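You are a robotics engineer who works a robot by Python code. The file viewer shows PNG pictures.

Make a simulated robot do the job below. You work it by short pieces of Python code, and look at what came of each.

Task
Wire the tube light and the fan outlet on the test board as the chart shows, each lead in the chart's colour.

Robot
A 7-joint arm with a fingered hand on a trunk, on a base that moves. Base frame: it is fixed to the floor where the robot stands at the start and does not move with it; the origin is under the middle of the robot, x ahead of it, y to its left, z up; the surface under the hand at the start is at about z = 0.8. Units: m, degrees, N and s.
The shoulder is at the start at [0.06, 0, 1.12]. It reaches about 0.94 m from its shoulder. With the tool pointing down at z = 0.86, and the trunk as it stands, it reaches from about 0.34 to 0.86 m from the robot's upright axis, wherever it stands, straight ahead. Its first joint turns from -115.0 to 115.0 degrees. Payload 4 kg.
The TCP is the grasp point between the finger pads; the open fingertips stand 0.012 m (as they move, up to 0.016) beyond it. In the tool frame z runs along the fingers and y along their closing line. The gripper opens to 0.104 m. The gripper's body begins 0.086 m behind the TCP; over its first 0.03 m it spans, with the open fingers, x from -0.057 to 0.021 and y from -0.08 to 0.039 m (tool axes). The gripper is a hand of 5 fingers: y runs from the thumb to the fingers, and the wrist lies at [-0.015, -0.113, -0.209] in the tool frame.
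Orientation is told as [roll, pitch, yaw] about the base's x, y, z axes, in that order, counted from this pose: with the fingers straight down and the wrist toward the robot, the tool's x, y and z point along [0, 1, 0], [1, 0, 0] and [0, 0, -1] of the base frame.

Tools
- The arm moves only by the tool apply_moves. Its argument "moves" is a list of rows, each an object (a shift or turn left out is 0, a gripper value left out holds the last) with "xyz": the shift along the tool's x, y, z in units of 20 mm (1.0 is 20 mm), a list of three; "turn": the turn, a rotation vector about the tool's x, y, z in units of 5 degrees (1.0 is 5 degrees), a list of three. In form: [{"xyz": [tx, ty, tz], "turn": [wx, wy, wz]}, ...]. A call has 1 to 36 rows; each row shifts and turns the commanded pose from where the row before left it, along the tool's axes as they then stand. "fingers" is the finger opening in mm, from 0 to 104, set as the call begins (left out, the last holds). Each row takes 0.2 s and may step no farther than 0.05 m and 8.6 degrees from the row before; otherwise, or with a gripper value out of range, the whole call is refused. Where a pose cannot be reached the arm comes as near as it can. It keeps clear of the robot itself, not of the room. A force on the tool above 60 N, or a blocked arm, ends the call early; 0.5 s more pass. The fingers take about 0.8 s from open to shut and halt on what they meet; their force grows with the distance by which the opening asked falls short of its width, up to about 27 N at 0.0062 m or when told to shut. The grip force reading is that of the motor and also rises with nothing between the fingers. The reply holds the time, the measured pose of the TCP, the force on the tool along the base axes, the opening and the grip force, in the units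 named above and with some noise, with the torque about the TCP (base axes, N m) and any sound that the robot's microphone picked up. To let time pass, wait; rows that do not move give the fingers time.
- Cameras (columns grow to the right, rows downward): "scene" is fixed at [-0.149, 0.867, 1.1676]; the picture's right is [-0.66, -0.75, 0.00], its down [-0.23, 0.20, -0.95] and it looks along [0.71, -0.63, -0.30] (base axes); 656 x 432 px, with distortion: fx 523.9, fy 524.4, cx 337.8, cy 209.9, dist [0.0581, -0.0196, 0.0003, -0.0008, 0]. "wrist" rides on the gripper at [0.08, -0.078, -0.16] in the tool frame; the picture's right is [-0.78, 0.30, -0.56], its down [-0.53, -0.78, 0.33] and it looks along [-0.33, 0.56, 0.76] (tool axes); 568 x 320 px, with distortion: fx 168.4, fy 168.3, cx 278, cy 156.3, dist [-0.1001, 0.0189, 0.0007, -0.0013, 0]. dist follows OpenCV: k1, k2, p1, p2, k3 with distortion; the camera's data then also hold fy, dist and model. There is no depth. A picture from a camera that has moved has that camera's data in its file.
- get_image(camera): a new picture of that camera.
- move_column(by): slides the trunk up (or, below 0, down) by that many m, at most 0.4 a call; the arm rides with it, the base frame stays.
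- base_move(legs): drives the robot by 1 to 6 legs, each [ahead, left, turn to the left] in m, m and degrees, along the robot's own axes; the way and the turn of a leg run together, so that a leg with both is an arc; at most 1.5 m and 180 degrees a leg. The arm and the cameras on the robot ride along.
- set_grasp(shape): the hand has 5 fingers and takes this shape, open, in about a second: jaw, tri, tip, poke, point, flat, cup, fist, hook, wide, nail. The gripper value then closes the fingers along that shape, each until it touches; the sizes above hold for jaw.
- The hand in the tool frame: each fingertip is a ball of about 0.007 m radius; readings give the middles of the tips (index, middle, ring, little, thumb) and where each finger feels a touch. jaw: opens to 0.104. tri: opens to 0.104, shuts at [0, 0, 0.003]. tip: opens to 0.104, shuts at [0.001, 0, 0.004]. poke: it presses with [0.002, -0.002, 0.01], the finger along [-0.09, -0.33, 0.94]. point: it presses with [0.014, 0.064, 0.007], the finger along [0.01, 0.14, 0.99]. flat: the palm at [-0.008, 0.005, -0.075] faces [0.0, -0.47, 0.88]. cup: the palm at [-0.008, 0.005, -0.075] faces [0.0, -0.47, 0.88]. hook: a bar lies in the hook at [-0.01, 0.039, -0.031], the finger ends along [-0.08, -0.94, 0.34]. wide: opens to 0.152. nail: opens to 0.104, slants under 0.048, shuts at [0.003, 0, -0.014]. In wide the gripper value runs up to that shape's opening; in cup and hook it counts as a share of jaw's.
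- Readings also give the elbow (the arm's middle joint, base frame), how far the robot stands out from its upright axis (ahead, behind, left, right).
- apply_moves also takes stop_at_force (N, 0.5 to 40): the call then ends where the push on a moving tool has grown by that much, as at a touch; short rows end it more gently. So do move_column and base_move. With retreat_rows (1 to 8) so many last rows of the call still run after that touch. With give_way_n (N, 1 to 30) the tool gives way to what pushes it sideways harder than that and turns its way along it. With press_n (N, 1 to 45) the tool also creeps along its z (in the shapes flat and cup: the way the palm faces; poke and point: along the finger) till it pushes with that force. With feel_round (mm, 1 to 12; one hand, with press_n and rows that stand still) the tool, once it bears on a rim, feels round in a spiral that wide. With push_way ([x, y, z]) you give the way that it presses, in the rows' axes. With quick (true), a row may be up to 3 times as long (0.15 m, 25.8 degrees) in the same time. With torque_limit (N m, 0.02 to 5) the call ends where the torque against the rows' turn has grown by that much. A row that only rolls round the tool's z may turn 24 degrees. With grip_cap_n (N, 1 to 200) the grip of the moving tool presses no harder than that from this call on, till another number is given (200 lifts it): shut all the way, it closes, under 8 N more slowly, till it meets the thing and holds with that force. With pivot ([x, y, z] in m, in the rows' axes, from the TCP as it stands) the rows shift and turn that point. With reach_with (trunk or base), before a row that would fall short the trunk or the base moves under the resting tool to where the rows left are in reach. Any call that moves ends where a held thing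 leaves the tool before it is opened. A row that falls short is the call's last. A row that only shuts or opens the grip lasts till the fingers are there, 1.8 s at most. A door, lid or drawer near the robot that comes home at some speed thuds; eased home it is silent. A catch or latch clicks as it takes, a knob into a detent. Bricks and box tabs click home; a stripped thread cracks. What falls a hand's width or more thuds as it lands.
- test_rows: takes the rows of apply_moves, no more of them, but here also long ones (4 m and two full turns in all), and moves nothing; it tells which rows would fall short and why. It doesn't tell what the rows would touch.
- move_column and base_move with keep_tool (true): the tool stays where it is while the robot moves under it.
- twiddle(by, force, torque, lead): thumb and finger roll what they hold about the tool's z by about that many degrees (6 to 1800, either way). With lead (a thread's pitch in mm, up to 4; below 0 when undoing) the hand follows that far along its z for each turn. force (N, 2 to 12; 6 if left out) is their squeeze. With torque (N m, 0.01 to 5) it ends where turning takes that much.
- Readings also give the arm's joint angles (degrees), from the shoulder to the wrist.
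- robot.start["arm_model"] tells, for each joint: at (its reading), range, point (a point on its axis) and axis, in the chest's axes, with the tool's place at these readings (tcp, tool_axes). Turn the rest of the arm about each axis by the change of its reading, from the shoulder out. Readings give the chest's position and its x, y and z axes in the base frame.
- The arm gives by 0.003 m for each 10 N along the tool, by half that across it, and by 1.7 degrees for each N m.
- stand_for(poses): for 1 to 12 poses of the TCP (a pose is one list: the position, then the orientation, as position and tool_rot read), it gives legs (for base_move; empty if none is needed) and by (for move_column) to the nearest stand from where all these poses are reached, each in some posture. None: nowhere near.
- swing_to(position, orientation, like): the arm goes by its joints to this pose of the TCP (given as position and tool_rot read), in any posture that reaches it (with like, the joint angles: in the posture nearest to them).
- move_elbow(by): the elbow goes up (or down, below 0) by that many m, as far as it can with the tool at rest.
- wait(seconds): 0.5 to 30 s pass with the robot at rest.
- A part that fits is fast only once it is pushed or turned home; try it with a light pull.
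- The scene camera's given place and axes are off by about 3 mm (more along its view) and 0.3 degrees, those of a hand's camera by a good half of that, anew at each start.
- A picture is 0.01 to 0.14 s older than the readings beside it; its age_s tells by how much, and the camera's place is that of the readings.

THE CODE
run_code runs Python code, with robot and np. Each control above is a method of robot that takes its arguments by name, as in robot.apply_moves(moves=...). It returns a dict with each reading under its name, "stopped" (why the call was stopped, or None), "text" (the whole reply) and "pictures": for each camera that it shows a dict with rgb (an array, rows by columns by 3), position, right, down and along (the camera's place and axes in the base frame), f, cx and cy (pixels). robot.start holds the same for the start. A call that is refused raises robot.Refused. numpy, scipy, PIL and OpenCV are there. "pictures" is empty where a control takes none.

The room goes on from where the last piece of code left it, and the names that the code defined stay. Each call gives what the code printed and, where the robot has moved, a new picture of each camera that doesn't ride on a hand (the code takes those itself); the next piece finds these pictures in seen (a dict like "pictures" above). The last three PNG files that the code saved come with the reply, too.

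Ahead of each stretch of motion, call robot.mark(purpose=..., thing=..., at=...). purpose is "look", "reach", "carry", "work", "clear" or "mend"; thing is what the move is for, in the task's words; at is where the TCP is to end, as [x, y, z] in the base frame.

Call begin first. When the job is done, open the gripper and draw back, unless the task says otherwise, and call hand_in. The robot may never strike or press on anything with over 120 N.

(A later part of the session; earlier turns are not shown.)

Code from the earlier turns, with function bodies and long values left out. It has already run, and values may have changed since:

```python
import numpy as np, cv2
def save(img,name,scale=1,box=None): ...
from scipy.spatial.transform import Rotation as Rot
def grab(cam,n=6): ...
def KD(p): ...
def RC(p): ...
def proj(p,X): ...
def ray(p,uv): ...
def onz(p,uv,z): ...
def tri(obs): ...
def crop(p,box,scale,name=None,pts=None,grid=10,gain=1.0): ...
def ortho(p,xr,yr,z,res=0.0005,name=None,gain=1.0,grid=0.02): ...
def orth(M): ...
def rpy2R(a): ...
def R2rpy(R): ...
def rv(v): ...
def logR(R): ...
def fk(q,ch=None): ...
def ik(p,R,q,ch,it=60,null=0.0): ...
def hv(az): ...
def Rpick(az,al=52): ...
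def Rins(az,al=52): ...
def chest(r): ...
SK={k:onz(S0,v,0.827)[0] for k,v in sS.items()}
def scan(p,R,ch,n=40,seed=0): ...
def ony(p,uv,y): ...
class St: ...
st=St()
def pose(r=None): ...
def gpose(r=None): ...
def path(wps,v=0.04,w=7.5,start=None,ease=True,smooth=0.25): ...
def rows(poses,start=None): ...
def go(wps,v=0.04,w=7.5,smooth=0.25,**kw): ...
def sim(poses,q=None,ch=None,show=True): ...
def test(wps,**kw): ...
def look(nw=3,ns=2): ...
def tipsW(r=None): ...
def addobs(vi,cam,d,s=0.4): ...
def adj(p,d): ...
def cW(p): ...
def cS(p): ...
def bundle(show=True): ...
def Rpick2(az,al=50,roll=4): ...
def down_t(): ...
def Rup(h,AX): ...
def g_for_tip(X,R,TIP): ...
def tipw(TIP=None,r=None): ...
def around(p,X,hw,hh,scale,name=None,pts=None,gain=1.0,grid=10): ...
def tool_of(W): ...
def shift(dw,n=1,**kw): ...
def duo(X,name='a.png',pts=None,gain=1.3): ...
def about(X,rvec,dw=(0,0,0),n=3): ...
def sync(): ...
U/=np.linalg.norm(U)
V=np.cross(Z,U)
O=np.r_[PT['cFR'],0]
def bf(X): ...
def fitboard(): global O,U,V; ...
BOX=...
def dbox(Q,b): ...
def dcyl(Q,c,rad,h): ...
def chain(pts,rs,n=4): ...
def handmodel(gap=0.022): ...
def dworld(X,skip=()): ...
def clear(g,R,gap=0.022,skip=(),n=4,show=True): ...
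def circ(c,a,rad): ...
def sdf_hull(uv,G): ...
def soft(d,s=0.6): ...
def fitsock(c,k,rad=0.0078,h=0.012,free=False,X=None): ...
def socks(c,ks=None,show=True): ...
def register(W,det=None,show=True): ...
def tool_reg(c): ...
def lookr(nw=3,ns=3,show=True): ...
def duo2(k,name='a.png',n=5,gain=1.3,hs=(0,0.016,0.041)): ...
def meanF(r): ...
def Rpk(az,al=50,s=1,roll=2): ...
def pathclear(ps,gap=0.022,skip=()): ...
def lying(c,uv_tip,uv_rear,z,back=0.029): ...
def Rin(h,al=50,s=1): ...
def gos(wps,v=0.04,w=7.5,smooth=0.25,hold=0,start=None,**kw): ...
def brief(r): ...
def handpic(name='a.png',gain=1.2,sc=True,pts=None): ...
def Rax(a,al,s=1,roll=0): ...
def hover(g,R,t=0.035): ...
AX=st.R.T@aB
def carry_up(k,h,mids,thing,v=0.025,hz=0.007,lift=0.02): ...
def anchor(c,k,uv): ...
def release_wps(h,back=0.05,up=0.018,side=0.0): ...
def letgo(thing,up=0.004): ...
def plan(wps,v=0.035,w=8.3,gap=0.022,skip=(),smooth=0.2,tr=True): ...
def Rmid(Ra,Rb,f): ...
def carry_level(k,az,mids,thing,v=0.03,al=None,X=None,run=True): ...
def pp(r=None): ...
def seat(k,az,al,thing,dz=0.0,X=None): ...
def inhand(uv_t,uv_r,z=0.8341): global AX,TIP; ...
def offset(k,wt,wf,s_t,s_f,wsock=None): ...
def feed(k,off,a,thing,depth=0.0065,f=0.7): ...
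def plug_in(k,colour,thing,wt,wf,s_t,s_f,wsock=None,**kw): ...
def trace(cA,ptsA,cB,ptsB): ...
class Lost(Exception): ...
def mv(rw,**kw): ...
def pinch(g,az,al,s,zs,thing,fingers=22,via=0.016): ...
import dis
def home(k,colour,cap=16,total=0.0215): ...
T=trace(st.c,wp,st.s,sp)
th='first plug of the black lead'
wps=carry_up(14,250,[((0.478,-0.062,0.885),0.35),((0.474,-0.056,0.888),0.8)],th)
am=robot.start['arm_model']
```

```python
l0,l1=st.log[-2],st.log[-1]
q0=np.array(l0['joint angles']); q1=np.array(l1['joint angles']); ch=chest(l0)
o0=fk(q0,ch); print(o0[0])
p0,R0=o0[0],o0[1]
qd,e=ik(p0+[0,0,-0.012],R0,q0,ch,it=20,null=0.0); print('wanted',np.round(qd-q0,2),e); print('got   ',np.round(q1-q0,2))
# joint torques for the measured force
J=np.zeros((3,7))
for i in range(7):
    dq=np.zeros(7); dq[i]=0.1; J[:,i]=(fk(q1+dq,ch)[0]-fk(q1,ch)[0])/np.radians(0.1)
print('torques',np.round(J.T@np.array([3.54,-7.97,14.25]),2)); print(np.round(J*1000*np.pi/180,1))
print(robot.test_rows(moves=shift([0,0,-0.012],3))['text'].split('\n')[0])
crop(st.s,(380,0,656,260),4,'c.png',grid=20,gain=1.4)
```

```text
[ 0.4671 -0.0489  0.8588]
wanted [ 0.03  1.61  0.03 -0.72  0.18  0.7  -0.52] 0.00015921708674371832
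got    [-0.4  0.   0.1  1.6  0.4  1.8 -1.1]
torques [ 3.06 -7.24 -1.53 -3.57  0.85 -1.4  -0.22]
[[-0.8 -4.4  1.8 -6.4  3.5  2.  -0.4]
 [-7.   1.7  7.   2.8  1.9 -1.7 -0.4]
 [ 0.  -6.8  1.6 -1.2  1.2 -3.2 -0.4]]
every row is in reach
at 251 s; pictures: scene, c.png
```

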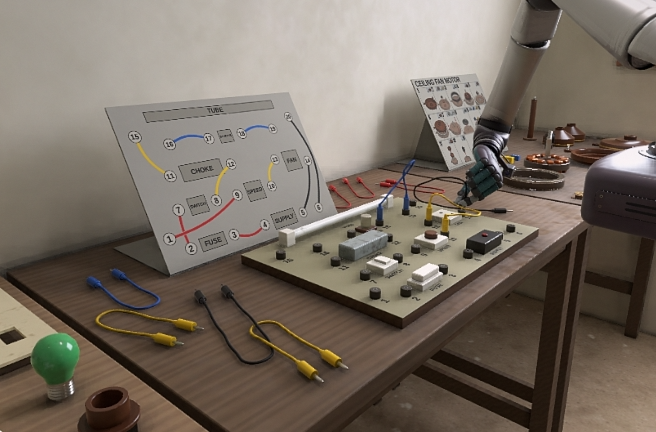

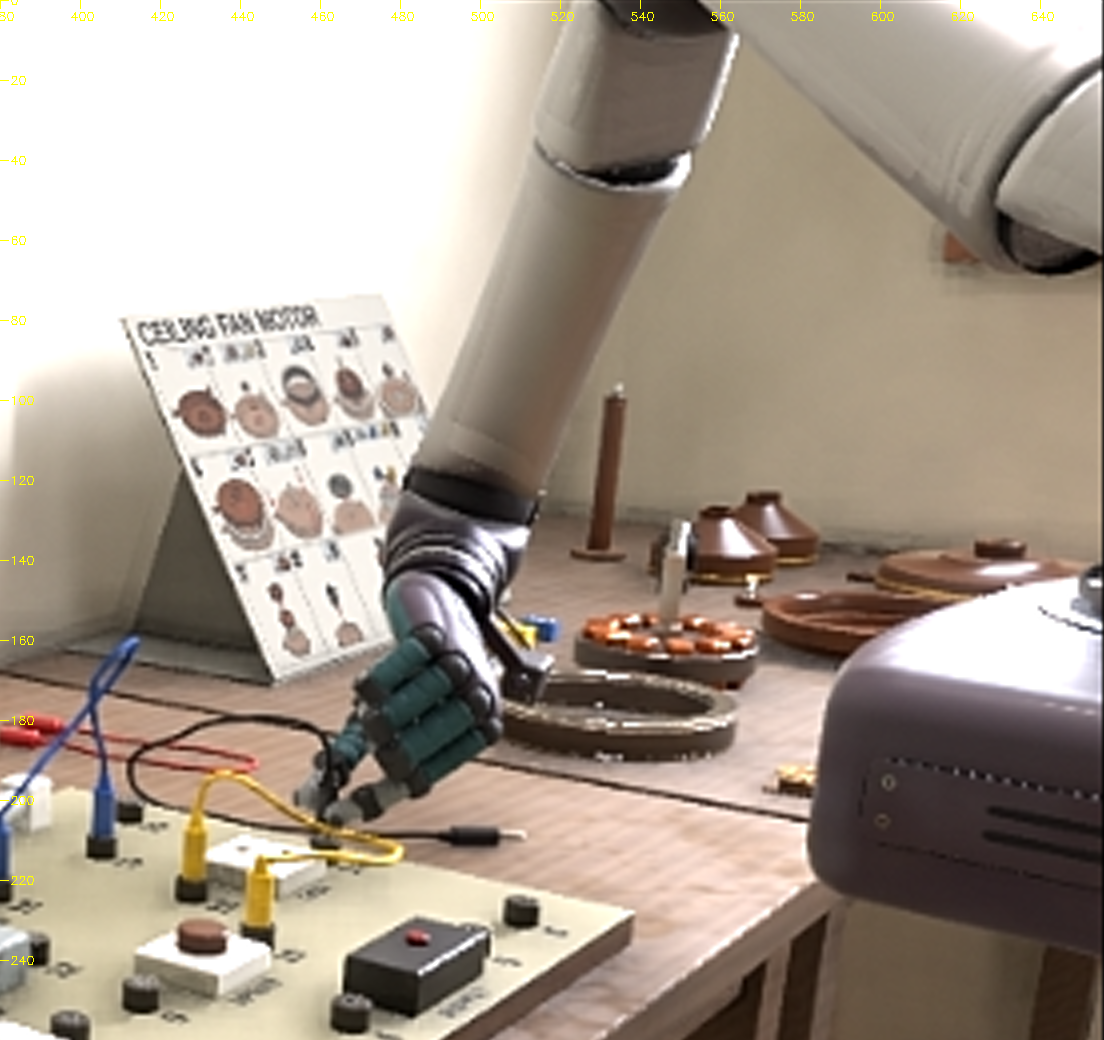

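```python
for i,l in enumerate(st.log):
    if 'snap' in l['text'] or meanF(l)[2]>9:
        for m in st.log[i-1:i+2]:
            print(m['t'],np.round(gpose(m)[0],4),m['tool_rot'],meanF(m),m['joint angles'],'snap' in m['text'])
        print()
print(st.r.keys())
r=robot.get_image(camera='wrist'); print(r['text'][:800])
```

```text
61.6 [0.5567 0.0324 0.851 ] [-50.1, -4.5, 90.3] [-2.07  0.38  7.79] [66.9, 84.2, 61.8, 114.0, -41.4, -0.8, -114.3] False
62.6 [0.5554 0.0322 0.848 ] [-50.0, -4.6, 90.3] [-1.62  0.2  10.31] [67.0, 84.6, 61.6, 114.0, -41.7, -0.9, -114.5] False
63.6 [0.5545 0.0306 0.847 ] [-50.0, -4.4, 90.3] [-1.84  0.77 11.46] [66.9, 84.7, 61.4, 113.9, -41.8, -0.9, -114.5] False

62.6 [0.5554 0.0322 0.848 ] [-50.0, -4.6, 90.3] [-1.62  0.2  10.31] [67.0, 84.6, 61.6, 114.0, -41.7, -0.9, -114.5] False
63.6 [0.5545 0.0306 0.847 ] [-50.0, -4.4, 90.3] [-1.84  0.77 11.46] [66.9, 84.7, 61.4, 113.9, -41.8, -0.9, -114.5] False
64.4 [0.5554 0.0311 0.8423] [-50.0, -4.4, 90.3] [-1.6   1.42 10.12] [66.8, 85.1, 61.1, 113.7, -42.0, -1.1, -114.7] True

63.6 [0.5545 0.0306 0.847 ] [-50.0, -4.4, 90.3] [-1.84  0.77 11.46] [66.9, 84.7, 61.4, 113.9, -41.8, -0.9, -114.5] False
64.4 [0.5554 0.0311 0.8423] [-50.0, -4.4, 90.3] [-1.6   1.42 10.12] [66.8, 85.1, 61.1, 113.7, -42.0, -1.1, -114.7] True
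65.3 [0.557  0.0322 0.8406] [-50.2, -4.4, 90.3] [-2.81  0.85 15.43] [66.9, 85.4, 61.0, 113.6, -42.3, -1.1, -114.8] False

64.4 [0.5554 0.0311 0.8423] [-50.0, -4.4, 90.3] [-1.6   1.42 10.12] [66.8, 85.1, 61.1, 113.7, -42.0, -1.1, -114.7] True
65.3 [0.557  0.0322 0.8406] [-50.2, -4.4, 90.3] [-2.81  0.85 15.43] [66.9, 85.4, 61.0, 113.6, -42.3, -1.1, -114.8] False
66.4 [0.5548 0.0311 0.8398] [-50.2, -4.5, 90.2] [-4.08 -0.02 16.48] [66.9, 85.7, 60.9, 113.5, -42.4, -1.2, -114.9] False

65.3 [0.557  0.0322 0.8406] [-50.2, -4.4, 90.3] [-2.81  0.85 15.43] [66.9, 85.4, 61.0, 113.6, -42.3, -1.1, -114.8] False
66.4 [0.5548 0.0311 0.8398] [-50.2, -4.5, 90.2] [-4.08 -0.02 16.48] [66.9, 85.7, 60.9, 113.5, -42.4, -1.2, -114.9] False
67.3 [0.5547 0.0315 0.84  ] [-50.1, -4.5, 90.3] [-4.33 -1.02 17.85] [66.9, 85.9, 60.9, 113.5, -42.5, -1.3, -115.0] False

66.4 [0.5548 0.0311 0.8398] [-50.2, -4.5, 90.2] [-4.08 -0.02 16.48] [66.9, 85.7, 60.9, 113.5, -42.4, -1.2, -114.9] False
67.3 [0.5547 0.0315 0.84  ] [-50.1, -4.5, 90.3] [-4.33 -1.02 17.85] [66.9, 85.9, 60.9, 113.5, -42.5, -1.3, -115.0] False
68.1 [0.5582 0.0314 0.8347] [-49.7, -4.3, 90.1] [ 0.4  0.  -0.6] [66.5, 85.9, 60.6, 113.0, -42.5, -1.0, -114.9] False

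77.6 [ 0.4698 -0.0453  0.8479] [-0.1, 2.2, 5.1] [0.4 0.5 0.3] [42.4, 43.0, 32.5, 125.8, 19.6, -17.1, -49.1] False
78.6 [ 0.4713 -0.0451  0.8398] [-0.1, 2.1, 5.1] [-0.4  0.5 10. ] [42.2, 44.7, 32.3, 125.2, 18.9, -18.1, -49.2] False
80.8 [ 0.4705 -0.0456  0.8344] [-48.0, 1.8, 4.7] [2.08 1.23 4.27] [-5.7, 51.8, 12.0, 124.0, 59.0, -61.7, -73.6] False

104.0 [0.5429 0.1278 0.855 ] [-56.7, -0.2, 115.0] [-0.22 -0.11  3.22] [60.8, 94.0, 68.8, 109.5, -41.6, 16.3, -134.2] False
105.8 [0.5428 0.1285 0.8418] [-57.0, 0.0, 114.9] [-0.55  0.53 10.92] [60.9, 96.2, 68.0, 108.7, -42.4, 16.1, -135.6] True
106.6 [0.542  0.1281 0.8395] [-56.8, -0.1, 114.9] [ 0.1 -0.7 -0.8] [60.8, 95.9, 67.9, 108.7, -42.4, 16.2, -135.3] False

123.5 [0.4793 0.0547 0.8406] [37.9, 1.8, -5.0] [ 0.5 -1.1  5.7] [63.7, 72.2, 52.7, 123.5, 1.5, -15.5, -29.1] False
124.7 [0.4799 0.0544 0.8394] [38.0, 1.7, -5.0] [0.24 0.15 9.19] [63.8, 72.5, 52.6, 123.4, 1.2, -15.5, -29.2] False
125.6 [0.4783 0.0548 0.8389] [37.9, 1.9, -5.1] [ 0.  -0.2  0.2] [63.7, 72.6, 52.5, 123.5, 1.2, -15.8, -29.2] False

134.0 [0.4757 0.0538 0.852 ] [-54.6, 2.3, 95.0] [-0.14  0.13  2.89] [54.9, 63.6, 40.5, 129.3, -60.8, -28.7, -92.9] False
135.9 [0.4761 0.055  0.8394] [-54.9, 2.0, 95.0] [ 0.27  0.98 11.38] [54.4, 66.7, 39.2, 128.1, -60.7, -29.7, -95.6] True
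136.7 [0.4776 0.053  0.8384] [-54.4, 2.0, 94.8] [-0.2  0.   0.3] [54.4, 66.3, 39.2, 128.1, -60.6, -29.2, -95.2] False

198.2 [0.4105 0.0837 0.8555] [-54.9, -2.9, 125.2] [-0.49  0.66  3.49] [4.3, 54.0, -17.3, 123.3, -94.0, -78.9, -61.6] False
199.9 [0.4089 0.0842 0.8445] [-55.3, -3.2, 125.0] [-1.   -1.11 15.44] [4.8, 56.4, -16.6, 122.4, -93.1, -78.9, -63.1] False
200.8 [0.4089 0.0835 0.8441] [-55.2, -3.3, 125.2] [-3.31 -0.4  15.8 ] [5.0, 56.7, -16.7, 122.1, -93.5, -79.1, -63.0] False

199.9 [0.4089 0.0842 0.8445] [-55.3, -3.2, 125.0] [-1.   -1.11 15.44] [4.8, 56.4, -16.6, 122.4, -93.1, -78.9, -63.1] False
200.8 [0.4089 0.0835 0.8441] [-55.2, -3.3, 125.2] [-3.31 -0.4  15.8 ] [5.0, 56.7, -16.7, 122.1, -93.5, -79.1, -63.0] False
201.8 [0.4124 0.0839 0.8466] [-54.9, -2.8, 125.0] [-0.4  0.2  0.1] [4.6, 55.5, -16.9, 122.3, -93.5, -78.5, -62.1] False

204.9 [0.4117 0.0844 0.855 ] [-51.5, -7.1, 125.3] [-0.29  0.23  0.16] [4.1, 54.4, -17.4, 120.7, -96.6, -79.9, -54.4] False
206.6 [0.4114 0.0857 0.8444] [-51.9, -7.2, 125.2] [-2.22 -0.43 12.54] [4.5, 56.5, -16.9, 119.8, -96.1, -80.0, -55.5] True
207.4 [0.4144 0.0811 0.8433] [-51.7, -7.0, 125.3] [-0.6  0.   0.6] [4.7, 56.5, -17.1, 119.5, -96.4, -79.9, -55.3] False

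238.3 [ 0.4699 -0.0496  0.8553] [-52.9, -1.5, 159.6] [-0.59  0.39  3.13] [21.2, 64.0, -9.3, 80.2, -139.7, -95.1, -46.9] False
240.7 [ 0.4645 -0.0449  0.8494] [-53.2, -1.0, 159.4] [ 3.54 -7.97 14.25] [20.8, 64.0, -9.2, 81.8, -139.3, -93.3, -48.0] False

dict_keys(['stopped', 'text', 't', 'position', 'tool_rot', 'wrist_force', 'mean force', 'wrist_torque', 'finger_gap', 'grasp_force', 'shape', 'fingertips', 'touch', 'joint angles', 'elbow', "joints allow a turn about the tool's z of", 'trunk travel left (down, up)', 'robot x, y, heading', 'stands out', 'chest position', 'chest axes', 'pictures'])
taken
at 255 s; pictures: none, as the robot has not moved
```

```python
robot.mark(purpose='mend',thing=th+', take the side load off',at=[float(SK[14][0]),float(SK[14][1]),0.848])
r=mv(shift([0.0045,-0.0045,0.001],3)+[{'xyz':[0,0,0]}]*2)
print(r['text'][:700])
duo2(14,hs=(0,0.025),gain=1.1,n=2)
```

```text
t 256.7 G [ 0.4649 -0.0372  0.8465] F [16.5  4.3 -2.1] grip 16.3 d 10.5 touch IT q [20, 64, -9, 83, -139, -92, -48]   
t: 256.7
position: [0.4649, -0.0376, 0.8503]
tool_rot: [-53.1, -1.0, 160.0]
wrist_force: [15.7, 4.5, -1.8]
mean force: [16.53, 4.28, -2.1]
wrist_torque: [0.04, 0.1, 0.13]
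finger_gap: 0.0038
grasp_force: 16.3
shape: tip
fingertips: [[0.0023, -0.0013, 0.0011], [-0.0072, -0.0027, -0.0587], [-0.0249, -0.0043, -0.0652], [-0.0383, -0.0047, -0.0703], [-0.0015, -0.0118, 0.0033]]
touch: [[0.004, -0.0031, -0.0031], -, -, -, [0.0012, -0.0117, -0.0072]]
joint angles: [20.3, 63.9, -8.9, 82.7, -139.2, -92.5, -48.5]
elbow: [0.3559, -0.1093, 1.2732]
joints allow a turn about the tool's z of: [230.0, -140.0]
trunk travel left (down, up): [-0.7, 0.29]
robot x, y, heading: [0.0027, 0.0011, -0.2]
stands out: [0
reg n 2 rot [-0.01 -0.01  0.12] mm [-0.3  0.   0.4] med res 0.14
view 77 G(reg) [ 0.4645 -0.0345  0.8448] [-0.1 -0.7  0.4] reading-reg [ 0.4 -2.6  1.7]
at 259 s; pictures: scene, a.png
```

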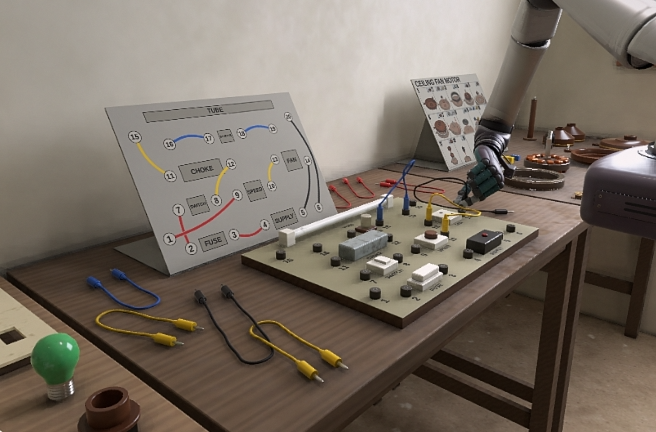

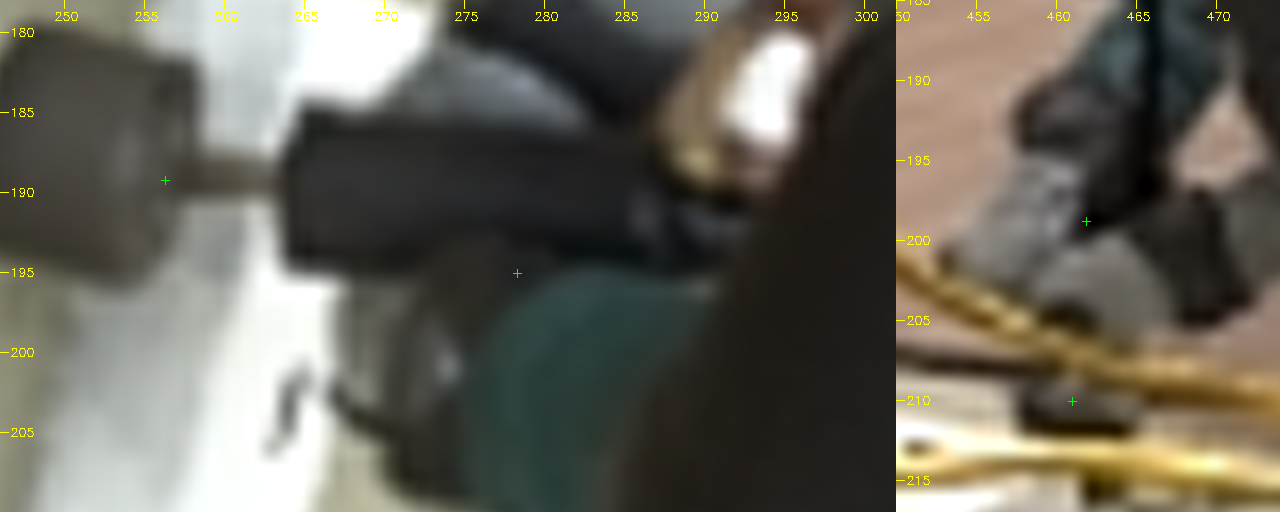

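```python
import types
used={}
def gl(co):
    s=set()
    for ins in dis.get_instructions(co):
        if ins.opname in ('LOAD_GLOBAL',): s.add(ins.argval)
    for c in co.co_consts:
        if isinstance(c,types.CodeType): s|=gl(c)
    return s
for nm,fn in list(globals().items()):
    if isinstance(fn,types.FunctionType) and fn.__globals__ is globals():
        for x in gl(fn.__code__):
            if x in globals() and not callable(globals()[x]) and not isinstance(globals()[x],types.ModuleType): used.setdefault(x,[]).append(nm)
for k_,v_ in used.items(): print(k_,v_[:6])
```

```text
robot ['grab', 'mv', 'test', 'sync', 'pinch', 'seat']
R0 ['rpy2R', 'R2rpy']
JA ['fk']
JP ['fk']
Q0 ['fk']
T0R ['fk']
T0P ['fk']
QH ['ik', 'scan']
JR ['ik']
QM ['ik', 'scan']
Z ['Rpick', 'Rins', 'down_t', 'Rup', 'fitboard', 'fitsock']
qc ['scan']
st ['pose', 'mv', 'sim', 'look', 'tipsW', 'bundle']
GP ['gpose', 'rows', 'sim', 'g_for_tip', 'sync', 'clear']
OBS ['addobs', 'bundle']
CAL ['cW', 'cS', 'bundle', 'tool_reg']
PT ['bundle', 'fitboard']
ZZ ['bundle', 'fitboard', 'seat']
SK ['bundle', 'duo2', 'fitboard', 'fitsock', 'register', 'seat']
mm ['tool_of', 'tool_reg']
MM ['tool_of', 'tool_reg']
U ['bf', 'fitboard', 'dworld']
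V ['bf', 'fitboard', 'dworld']
O ['bf', 'fitboard', 'dworld']
GRID ['fitboard', 'dworld', 'socks']
BOX ['dworld']
CHL ['dworld']
CHE ['dworld']
TH ['circ']
CAMDIR ['hover']
AX ['carry_up', 'inhand']
TIP ['carry_up', 'inhand']
at 259 s; pictures: none, as the robot has not moved
```

```python
_RREF=np.array([[0,1,0],[1,0,0],[0,0,-1.]]).T
def rpy2R(a,_R=_RREF.copy()): return Rot.from_euler('xyz',a,degrees=True).as_matrix()@_R
def R2rpy(R,_R=_RREF.copy()): return Rot.from_matrix(R@_R.T).as_euler('xyz',degrees=True)
print(np.round(R2rpy(st.R),1),st.r['tool_rot'],gpose()[0],st.g,SK[14])
robot.mark(purpose='mend',thing=th+', new hold',at=[float(SK[14][0]),float(SK[14][1]),0.856])
r=mv([{'xyz':[0,0,0]}]+shift([0.0085,-0.0105,0.008],3),fingers=22)
duo2(14,hs=(0,0.025),gain=1.2,n=3)
crop(st.s,(360,140,560,280),5,'c.png',grid=20,gain=1.3)
```

```text
[-53.1  -0.9 160. ] [-53.1, -1.0, 160.0] [ 0.465  -0.0348  0.8477] [ 0.4645 -0.0345  0.8448] [ 0.4716 -0.0469  0.8281]
t 263.0 G [ 0.4677 -0.0473  0.856 ] F [0.2 0.4 0.3] grip 0.0 d 36.9  q [21, 64, -10, 81, -140, -95, -48]   
reg n 3 rot [0.   0.02 0.01] mm [0.1 0.2 0.2] med res 0.09
view 78 G(reg) [ 0.4668 -0.0479  0.8541] [-53.   -0.9 159.9] reading-reg [0.9 0.6 1.9]
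at 267 s; pictures: scene, a.png, c.png
```

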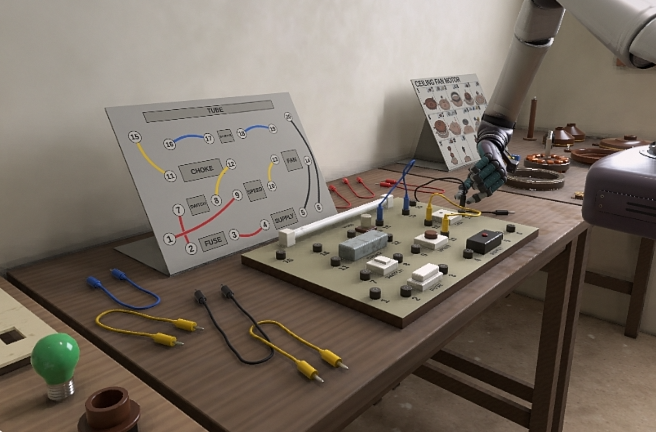

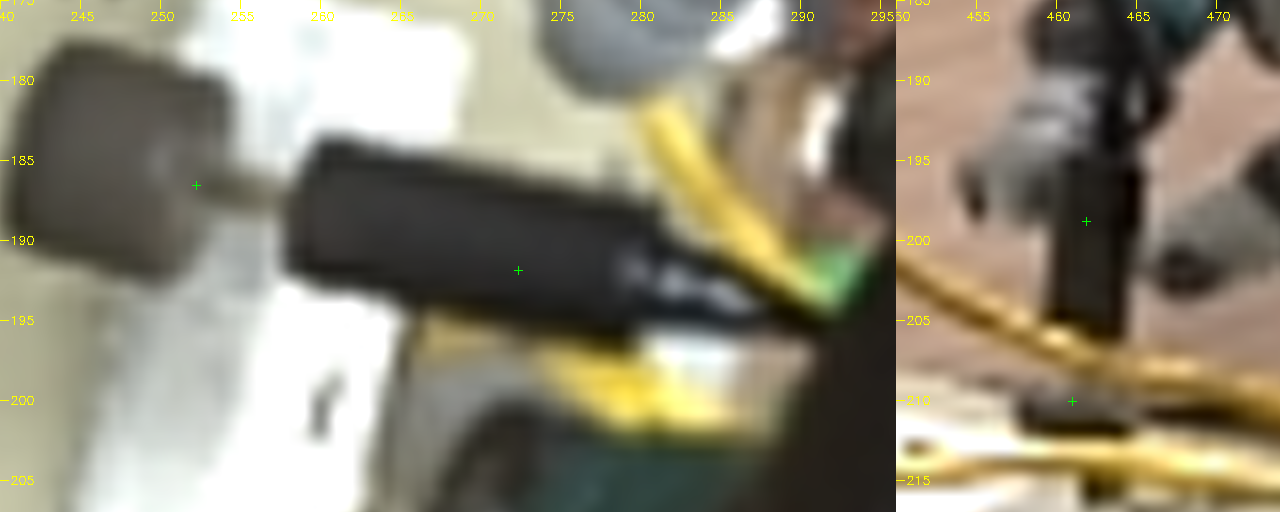

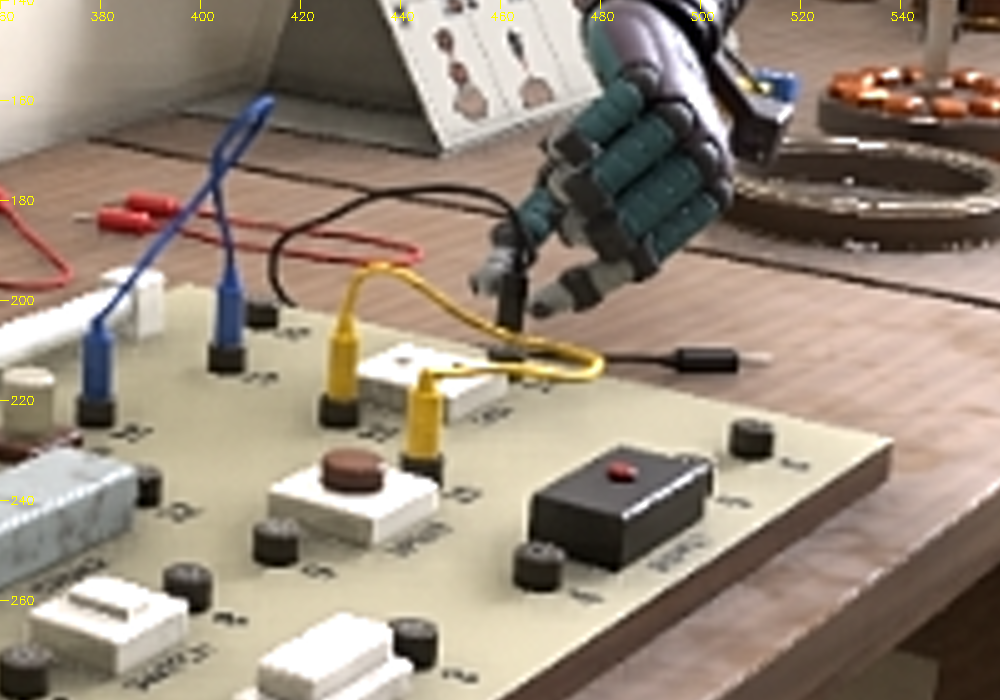

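```python
Rn=rv(hv(250)*np.radians(-2.5))@Rup(250,AX)
gos([(SK[14]+[0,0,0.0275],Rn)],v=0.005,w=4,grip_cap_n=16)
r=mv([{'xyz':[0,0,0]}]*1,fingers=0,grip_cap_n=16)
robot.mark(purpose='work',thing=th+' into socket 14',at=[float(SK[14][0]),float(SK[14][1]),0.846])
r=mv(shift([0,0,-0.014],6)+[{'xyz':[0,0,0]}]*2)
print('snap' in r['text'])
if 'snap' in r['text']: st.plugged[14]='black'
duo2(14,hs=(0,0.025),gain=1.1,n=2)
crop(st.s,(360,140,560,280),5,'c.png',grid=20,gain=1.3)
crop(st.c,(0,0,568,320),2.2,'b.png',grid=50,gain=1.15)
```

```text
t 271.6 G [ 0.4712 -0.0471  0.8576] F [-0.2  0.  -0.6] grip 0.0 d 36.9  q [20, 66, -10, 77, -140, -99, -43]   
t 273.8 G [ 0.4715 -0.0468  0.8574] F [-0.3  0.5  0.6] grip 15.7 d 19.8 touch IT q [20, 66, -10, 77, -140, -99, -43]   
t 275.8 G [ 0.4723 -0.046   0.8466] F [1.1 2.5 9.8] grip 16.0 d 19.5 touch IT q [20, 67, -10, 76, -140, -98, -44]   
False
reg n 2 rot [ 0.04 -0.    0.05] mm [-0.2 -0.3  0.3] med res 0.07
view 79 G(reg) [ 0.4722 -0.0457  0.8453] [-52.1  -5.3 160. ] reading-reg [ 0.1 -0.3  1.4]
at 276 s; pictures: scene, a.png, c.png, b.png
```

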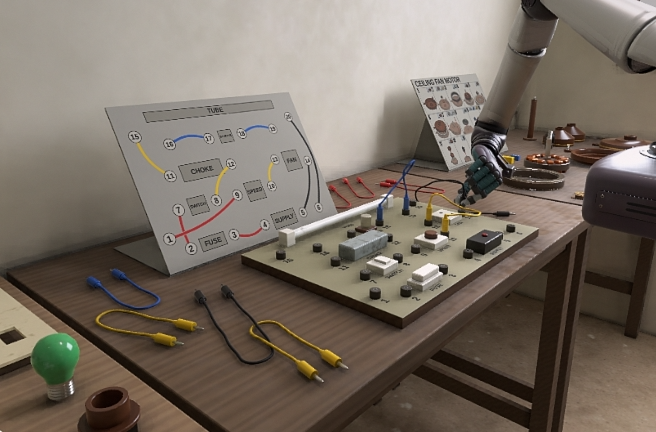

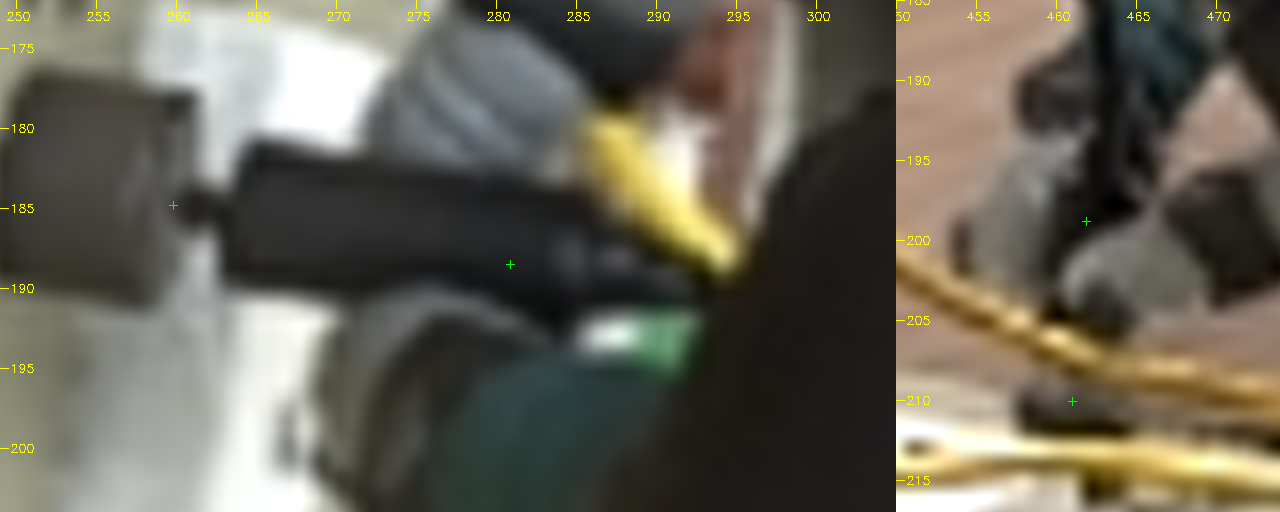

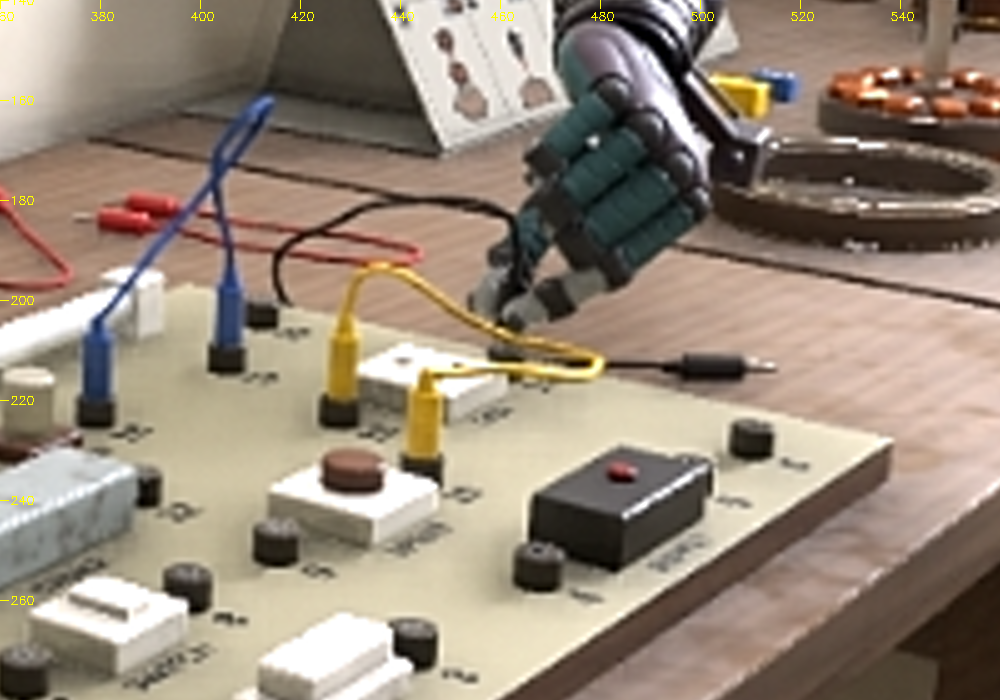

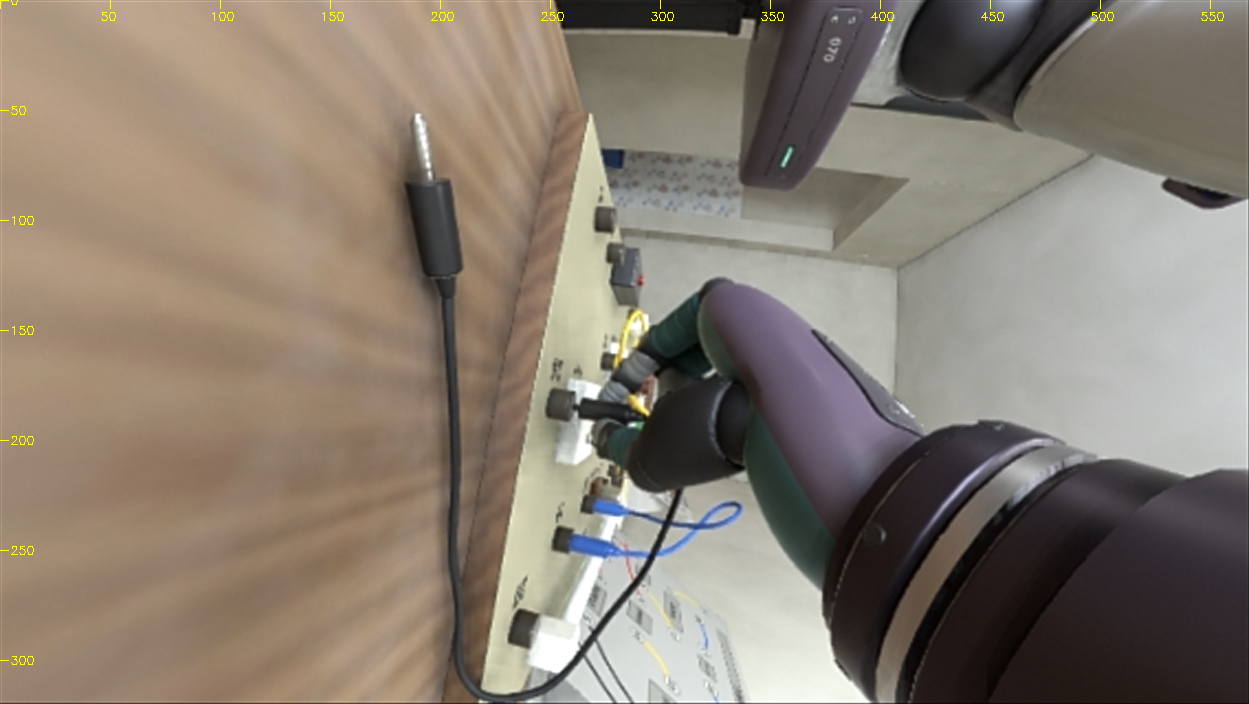

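```python
r=mv(shift([0.0009,0.0004,-0.0065],3)+[{'xyz':[0,0,0]}]*2)
print('snap' in r['text'])
if 'snap' in r['text']: st.plugged[14]='black'
duo2(14,hs=(0,0.025),gain=1.1,n=3)
g,az=lying(st.c,(189.8,52.0),(201.0,125.0),0.806,back=0.0305)
crop(st.c,(150,30,280,160),6,'b.png',grid=10,gain=1.15)
```

```text
t 277.0 G [ 0.4735 -0.0454  0.8416] F [ 2.6  2.7 12.5] grip 15.9 d 20.1 touch IT q [20, 68, -10, 76, -139, -98, -44] heard: snap  
True
reg n 2 rot [-0.05  0.02  0.04] mm [0.2 0.3 0.1] med res 0.07
view 80 G(reg) [ 0.4732 -0.0452  0.8396] [-52.3  -5.3 160. ] reading-reg [ 0.3 -0.2  2. ]
az 226.0 len 38.3 pinch [ 0.4476 -0.1636  0.806 ]
at 277 s; pictures: scene, a.png, b.png
```

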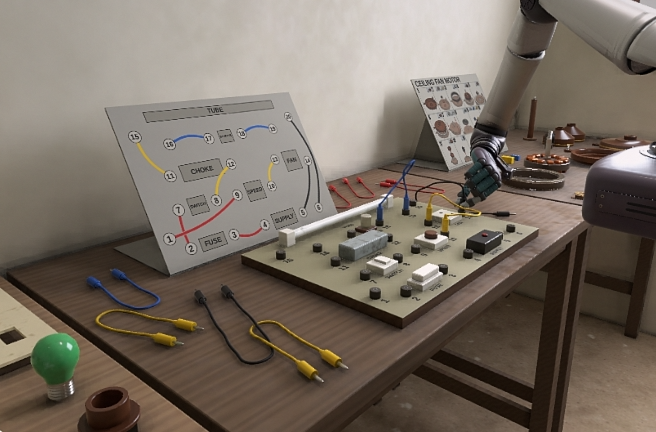

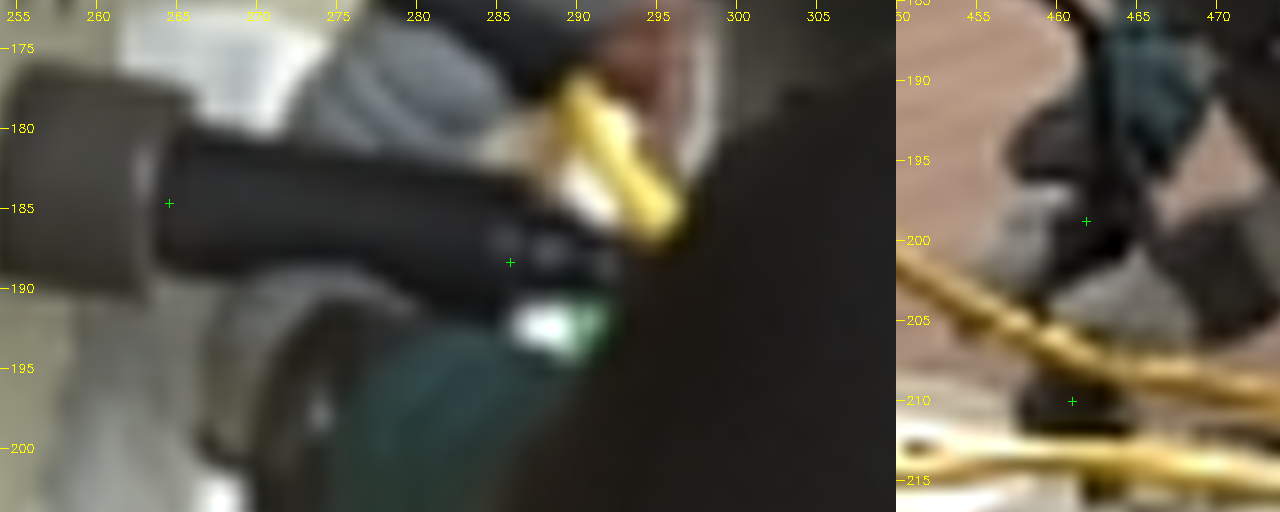

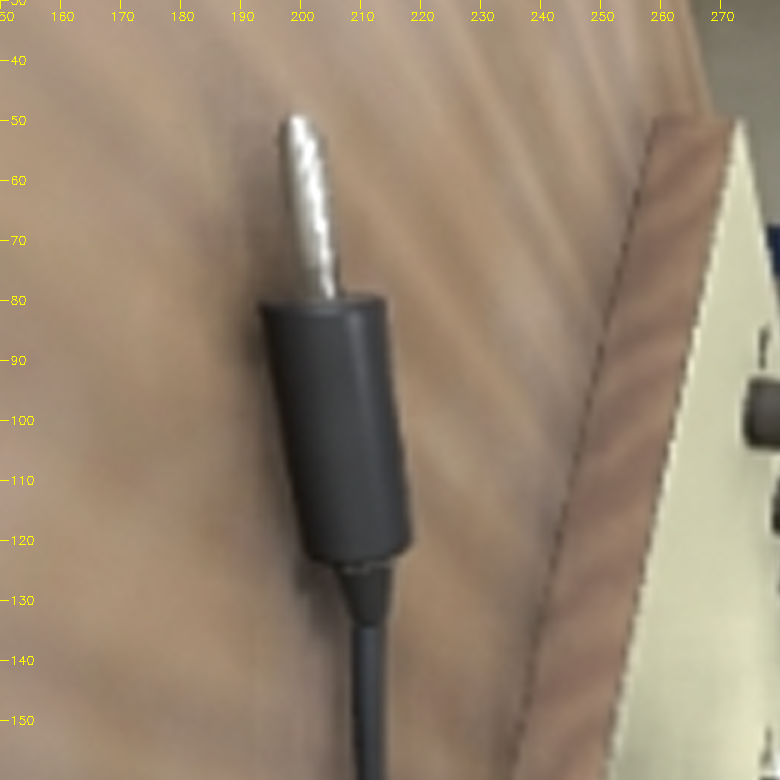

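```python
g,az=lying(st.c,(199.5,49.2),(209.6,119.5),0.806,back=0.0305)
RB=Rpk(az,78,1); gh=hover(np.r_[g[:2],0.8083],RB)
ga,Ra=st.g.copy(),st.R.copy()
BOX['cord14']=(0.15,0.28,-0.02,0.035,0.045,0.075)
wps=[(ga+hv(250)*0.02+[0,0,0.008],Ra),(ga+hv(245)*0.055+[0,0,0.02],Rmid(Ra,RB,0.15)),(np.array([0.435,-0.14,0.86]),Rmid(Ra,RB,0.7)),(gh,RB)]
ps=plan(wps,v=0.03,w=8.3,skip=('s14','p14','cord14')); print(gh)
for az_ in (215,230,245):
    print(az_); clear(SK[6]+[0,0,0.0075],Rpk(az_,78,1),0.012,skip=('s6',)); clear(SK[6]+[0,0,0.006],Rpk(az_,52,1),0.012,skip=('s6',))
for h in (215,230,245,260,275):
    print(h); clear(SK[5]+[0,0,0.013],Rin(h,52,1),0.022,skip=('s5',))
```

```text
az 227.5 len 39.6 pinch [ 0.4402 -0.158   0.806 ]
sim n 10 end [  -9.   73.  -54.   78. -134.  -94.   -6.    0.] min [  -9.   62.  -54.   76. -140.  -99.  -45.    0.] max [  20.   73.  -12.   84. -134.  -93.   -6.    0.]
path clearance [(22.6, 'tips', 'cord1013', 0), (41.7, 'index', 'board', 1), (45.2, 'index', 'table', 9)]
every row is in reach
[ 0.4429 -0.1705  0.8409]
215
[(-2.0, 'curl', 'cord1013'), (19.1, 'palm', 'cord1013'), (24.1, 'index', 'board'), (27.0, 'index', 's5')]
[(-22.7, 'curl', 'cord1013'), (-17.3, 'palm', 'cord1013'), (-0.6, 'thumb', 'cord1013'), (12.8, 'wrist', 'cord14')]
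230
[(4.5, 'curl', 'cord1013'), (19.4, 'thumb', 'cord1013'), (22.5, 'palm', 'cord1013'), (24.1, 'index', 'board')]
[(-17.3, 'palm', 'cord1013'), (-15.8, 'curl', 'cord1013'), (-4.3, 'thumb', 'cord1013'), (7.9, 'wrist', 'cord1819')]
245
[(12.6, 'curl', 'cord1013'), (12.6, 'thumb', 'cord1013'), (24.1, 'index', 'board'), (28.4, 'curl', 's5')]
[(-9.1, 'palm', 'cord1013'), (-3.3, 'thumb', 'cord1013'), (-0.9, 'curl', 'cord1013'), (5.7, 'curl', 'supply')]
215
[(1.0, 'tips', 'supply'), (1.9, 'index', 'supply'), (20.1, 'thumb', 's6'), (22.0, 'curl', 'supply')]
230
[(3.5, 'tips', 'supply'), (8.0, 'index', 'supply'), (21.6, 'thumb', 's6'), (24.3, 'index', 'board')]
245
[(6.8, 'tips', 'supply'), (14.8, 'index', 'supply'), (23.4, 'thumb', 'cord1013'), (24.3, 'index', 'board')]
260
[(10.9, 'tips', 'supply'), (16.8, 'thumb', 'cord1013'), (21.5, 'index', 'supply'), (23.1, 'tips', 'cord1013')]
275
[(5.9, 'thumb', 'cord1013'), (15.3, 'tips', 'supply'), (22.2, 'tips', 'cord1013'), (24.3, 'index', 'board')]
at 277 s; pictures: scene
```

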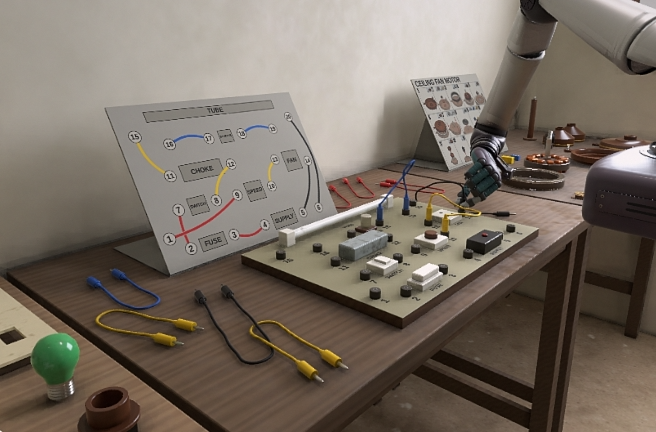

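```python
CORD={}
def dense(Pl,step=0.004):
    Pl=np.array(Pl,float); return np.concatenate([np.linspace(a_,b_,max(2,int(np.linalg.norm(b_-a_)/step)+1)) for a_,b_ in zip(Pl[:-1],Pl[1:])])
CORD['y1013']=dense(np.vstack([SK[10]+[0,0,0.035],T[:,:3],SK[13]+[0,0,0.035]]))
BOX.pop('cord1013'); BOX.pop('cord14')
CORD['k14']=dense([SK[14]+[0,0,0.035],SK[14]+[0.015,0,0.058],(0.53,-0.045,0.882),(0.575,-0.05,0.855),(0.59,-0.065,0.825)])
_dworld0=dworld
def dworld(X,skip=()):
    D=_dworld0(X,skip)
    for k,Pl in CORD.items():
        if k not in skip: D[k]=np.linalg.norm(X[:,None]-Pl[None],axis=2).min(1)-0.002
    return D
for az_ in (120,140,160,180,200,220,240,260):
    print(az_,end=' '); clear(SK[6]+[0,0,0.006],Rpk(az_,52,1),0.012,skip=('s6',))
cn=O+[0,0,0]; print(O,U,V)
X=np.array([O[0],O[1],0.816])+(U+V)*0.005
for az_ in (220,232,245):
    print('corner',az_,end=' '); clear(X+[0,0,0.006],Rpk(az_,52,1),0.012)
for h in (230,245,260,275):
    print(h,end=' '); clear(SK[5]+[0,0,0.013],Rin(h,52,1),0.022,skip=('s5',))
```

```text
120 [(20.8, 'index', 'board'), (20.9, 'curl', 'board'), (22.9, 'index', 'y1013'), (23.7, 'curl', 'y1013')]
140 [(9.1, 'curl', 'y1013'), (16.6, 'index', 'y1013'), (20.8, 'index', 'board'), (20.9, 'curl', 'board')]
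160 [(3.9, 'curl', 'y1013'), (14.9, 'index', 'y1013'), (15.0, 'curl', 'p14'), (15.2, 'palm', 'p14')]
180 [(-5.9, 'curl', 'y1013'), (15.0, 'palm', 'y1013'), (16.5, 'palm', 'p14'), (19.9, 'index', 'y1013')]
200 [(-5.5, 'curl', 'y1013'), (17.4, 'palm', 'y1013'), (17.6, 'palm', 'k14'), (19.2, 'wrist', 'k14')]
220 [(-10.5, 'curl', 'y1013'), (3.4, 'palm', 'y1013'), (13.0, 'curl', 's5'), (19.0, 'wrist', 'cord1819')]
240 [(-2.0, 'curl', 'y1013'), (7.9, 'curl', 'supply'), (8.6, 'wrist', 'cord1819'), (8.9, 'curl', 's5')]
260 [(4.7, 'curl', 'supply'), (9.3, 'curl', 's5'), (17.2, 'thumb', 'y1013'), (20.7, 'curl', 'y1013')]
[ 0.3217 -0.0965  0.    ] [0.9918 0.1279 0.    ] [-0.1279  0.9918  0.    ]
corner 220 [(-2.9, 'curl', 's6'), (8.7, 'index', 'board'), (8.8, 'curl', 'board'), (10.5, 'curl', 'y1013')]
corner 232 [(-2.8, 'curl', 's6'), (8.8, 'curl', 'board'), (9.6, 'index', 'board'), (12.5, 'thumb', 'board')]
corner 245 [(-2.2, 'curl', 's6'), (8.8, 'curl', 'board'), (11.4, 'index', 'board'), (12.2, 'thumb', 'board')]
230 [(3.5, 'tips', 'supply'), (8.0, 'index', 'supply'), (21.6, 'thumb', 's6'), (24.3, 'index', 'board')]
245 [(6.8, 'tips', 'supply'), (14.8, 'index', 'supply'), (24.3, 'index', 'board'), (24.4, 'thumb', 'y1013')]
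260 [(10.9, 'tips', 'supply'), (16.9, 'thumb', 'y1013'), (21.5, 'index', 'supply'), (24.3, 'index', 'board')]
275 [(10.9, 'thumb', 'y1013'), (15.3, 'tips', 'supply'), (24.3, 'index', 'board'), (27.9, 'index', 'supply')]
at 277 s; pictures: none, as the robot has not moved
```

```python
for az_ in (255,262,268,275,282,290):
    for al_ in (52,55):
        print(az_,al_,end=' '); clear(SK[6]+[0,0,0.006],Rpk(az_,al_,1),0.012,skip=('s6',))
for az_ in (262,275):
    print(az_,[np.round(q) for q in scan(SK[6]+[0,0,0.006],Rpk(az_,52,1),chest(st.r),n=12)])
```

```text
255 52 [(4.8, 'curl', 'supply'), (9.3, 'curl', 's5'), (14.8, 'curl', 'y1013'), (17.2, 'wrist', 'cord1819')]
255 55 [(7.5, 'curl', 'supply'), (11.8, 'curl', 's5'), (15.4, 'curl', 'y1013'), (19.8, 'thumb', 'y1013')]
262 52 [(4.8, 'curl', 'supply'), (9.3, 'curl', 's5'), (17.0, 'thumb', 'y1013'), (20.8, 'index', 'board')]
262 55 [(7.9, 'curl', 'supply'), (12.5, 'curl', 's5'), (18.8, 'thumb', 'y1013'), (21.2, 'index', 'board')]
268 52 [(5.0, 'curl', 'supply'), (9.6, 'curl', 's5'), (16.7, 'thumb', 'y1013'), (20.8, 'index', 'board')]
268 55 [(8.9, 'curl', 'supply'), (12.7, 'curl', 's5'), (18.4, 'thumb', 'y1013'), (21.2, 'index', 'board')]
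275 52 [(5.8, 'curl', 'supply'), (9.7, 'curl', 's5'), (17.0, 'thumb', 'y1013'), (20.8, 'index', 'board')]
275 55 [(9.6, 'curl', 'supply'), (12.8, 'curl', 's5'), (18.4, 'thumb', 'y1013'), (21.2, 'index', 'board')]
282 52 [(9.9, 'curl', 'supply'), (10.0, 'curl', 's5'), (17.9, 'thumb', 'y1013'), (20.8, 'index', 'board')]
282 55 [(13.0, 'curl', 's5'), (13.2, 'curl', 'supply'), (19.0, 'thumb', 'y1013'), (21.2, 'index', 'board')]
290 52 [(12.3, 'curl', 's5'), (13.8, 'curl', 'supply'), (20.2, 'thumb', 'y1013'), (20.8, 'index', 'board')]
290 55 [(15.0, 'curl', 's5'), (16.3, 'curl', 'supply'), (20.9, 'thumb', 'y1013'), (21.2, 'index', 'board')]
262 [array([  19.,   65.,   39.,  102.,  -45.,   86., -109.]), array([-65., 108., -83., 102.,  62., 102., 159.]), array([ -61.,   92.,  -70.,  102., -131.,  -89.,  -11.]), array([ 22.,  68.,  44., 102., 131., -89.,  74.])]
275 [array([  16.,   64.,   39.,  107.,  -52.,   85., -112.]), array([-73., 110., -82., 107.,  62.,  96., 151.]), array([ -69.,   95.,  -72.,  107., -129.,  -84.,  -21.]), array([ 15.,  64.,  38., 107., 129., -84.,  67.])]
at 277 s; pictures: none, as the robot has not moved
```

```python
RB=Rpk(az,80,1); gh=hover(np.r_[g[:2],0.8083],RB)
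wps=[(ga+hv(250)*0.02+[0,0,0.008],Ra),(ga+hv(245)*0.055+[0,0,0.02],Rmid(Ra,RB,0.15)),(np.array([0.435,-0.14,0.86]),Rmid(Ra,RB,0.7)),(gh,RB)]
letgo('black lead, plug in 14')
th='second plug of the black lead'
robot.mark(purpose='reach',thing=th,at=[float(x) for x in gh])
gos(wps,v=0.03,w=8.3,smooth=0.2)
lookr(3,3); handpic('a.png')
crop(st.c,(0,0,568,320),2.2,'b.png',grid=50,gain=1.15)
crop(st.s,(360,140,560,280),5,'c.png',grid=20,gain=1.3)
```

```text
t 277.8 G [ 0.4715 -0.0458  0.8401] F [-1.5 -0.4  0.1] grip 0.0 d 33.5  q [20, 68, -10, 76, -140, -98, -44]   
t 280.6 G [ 0.4422 -0.1717  0.845 ] F [-0.9 -1.  -0.4] grip 0.0 d 36.6  q [0, 64, -36, 79, -149, -86, 2]   
reg n 6 rot [0.06 0.16 0.03] mm [ 0.5  0.  -0.4] med res 0.1
view 81 G(reg) [ 0.4417 -0.1712  0.843 ] [ 10.3   2.  137.3] reading-reg [ 0.5 -0.4  2. ]
at 281 s; pictures: scene, a.png, b.png, c.png
```

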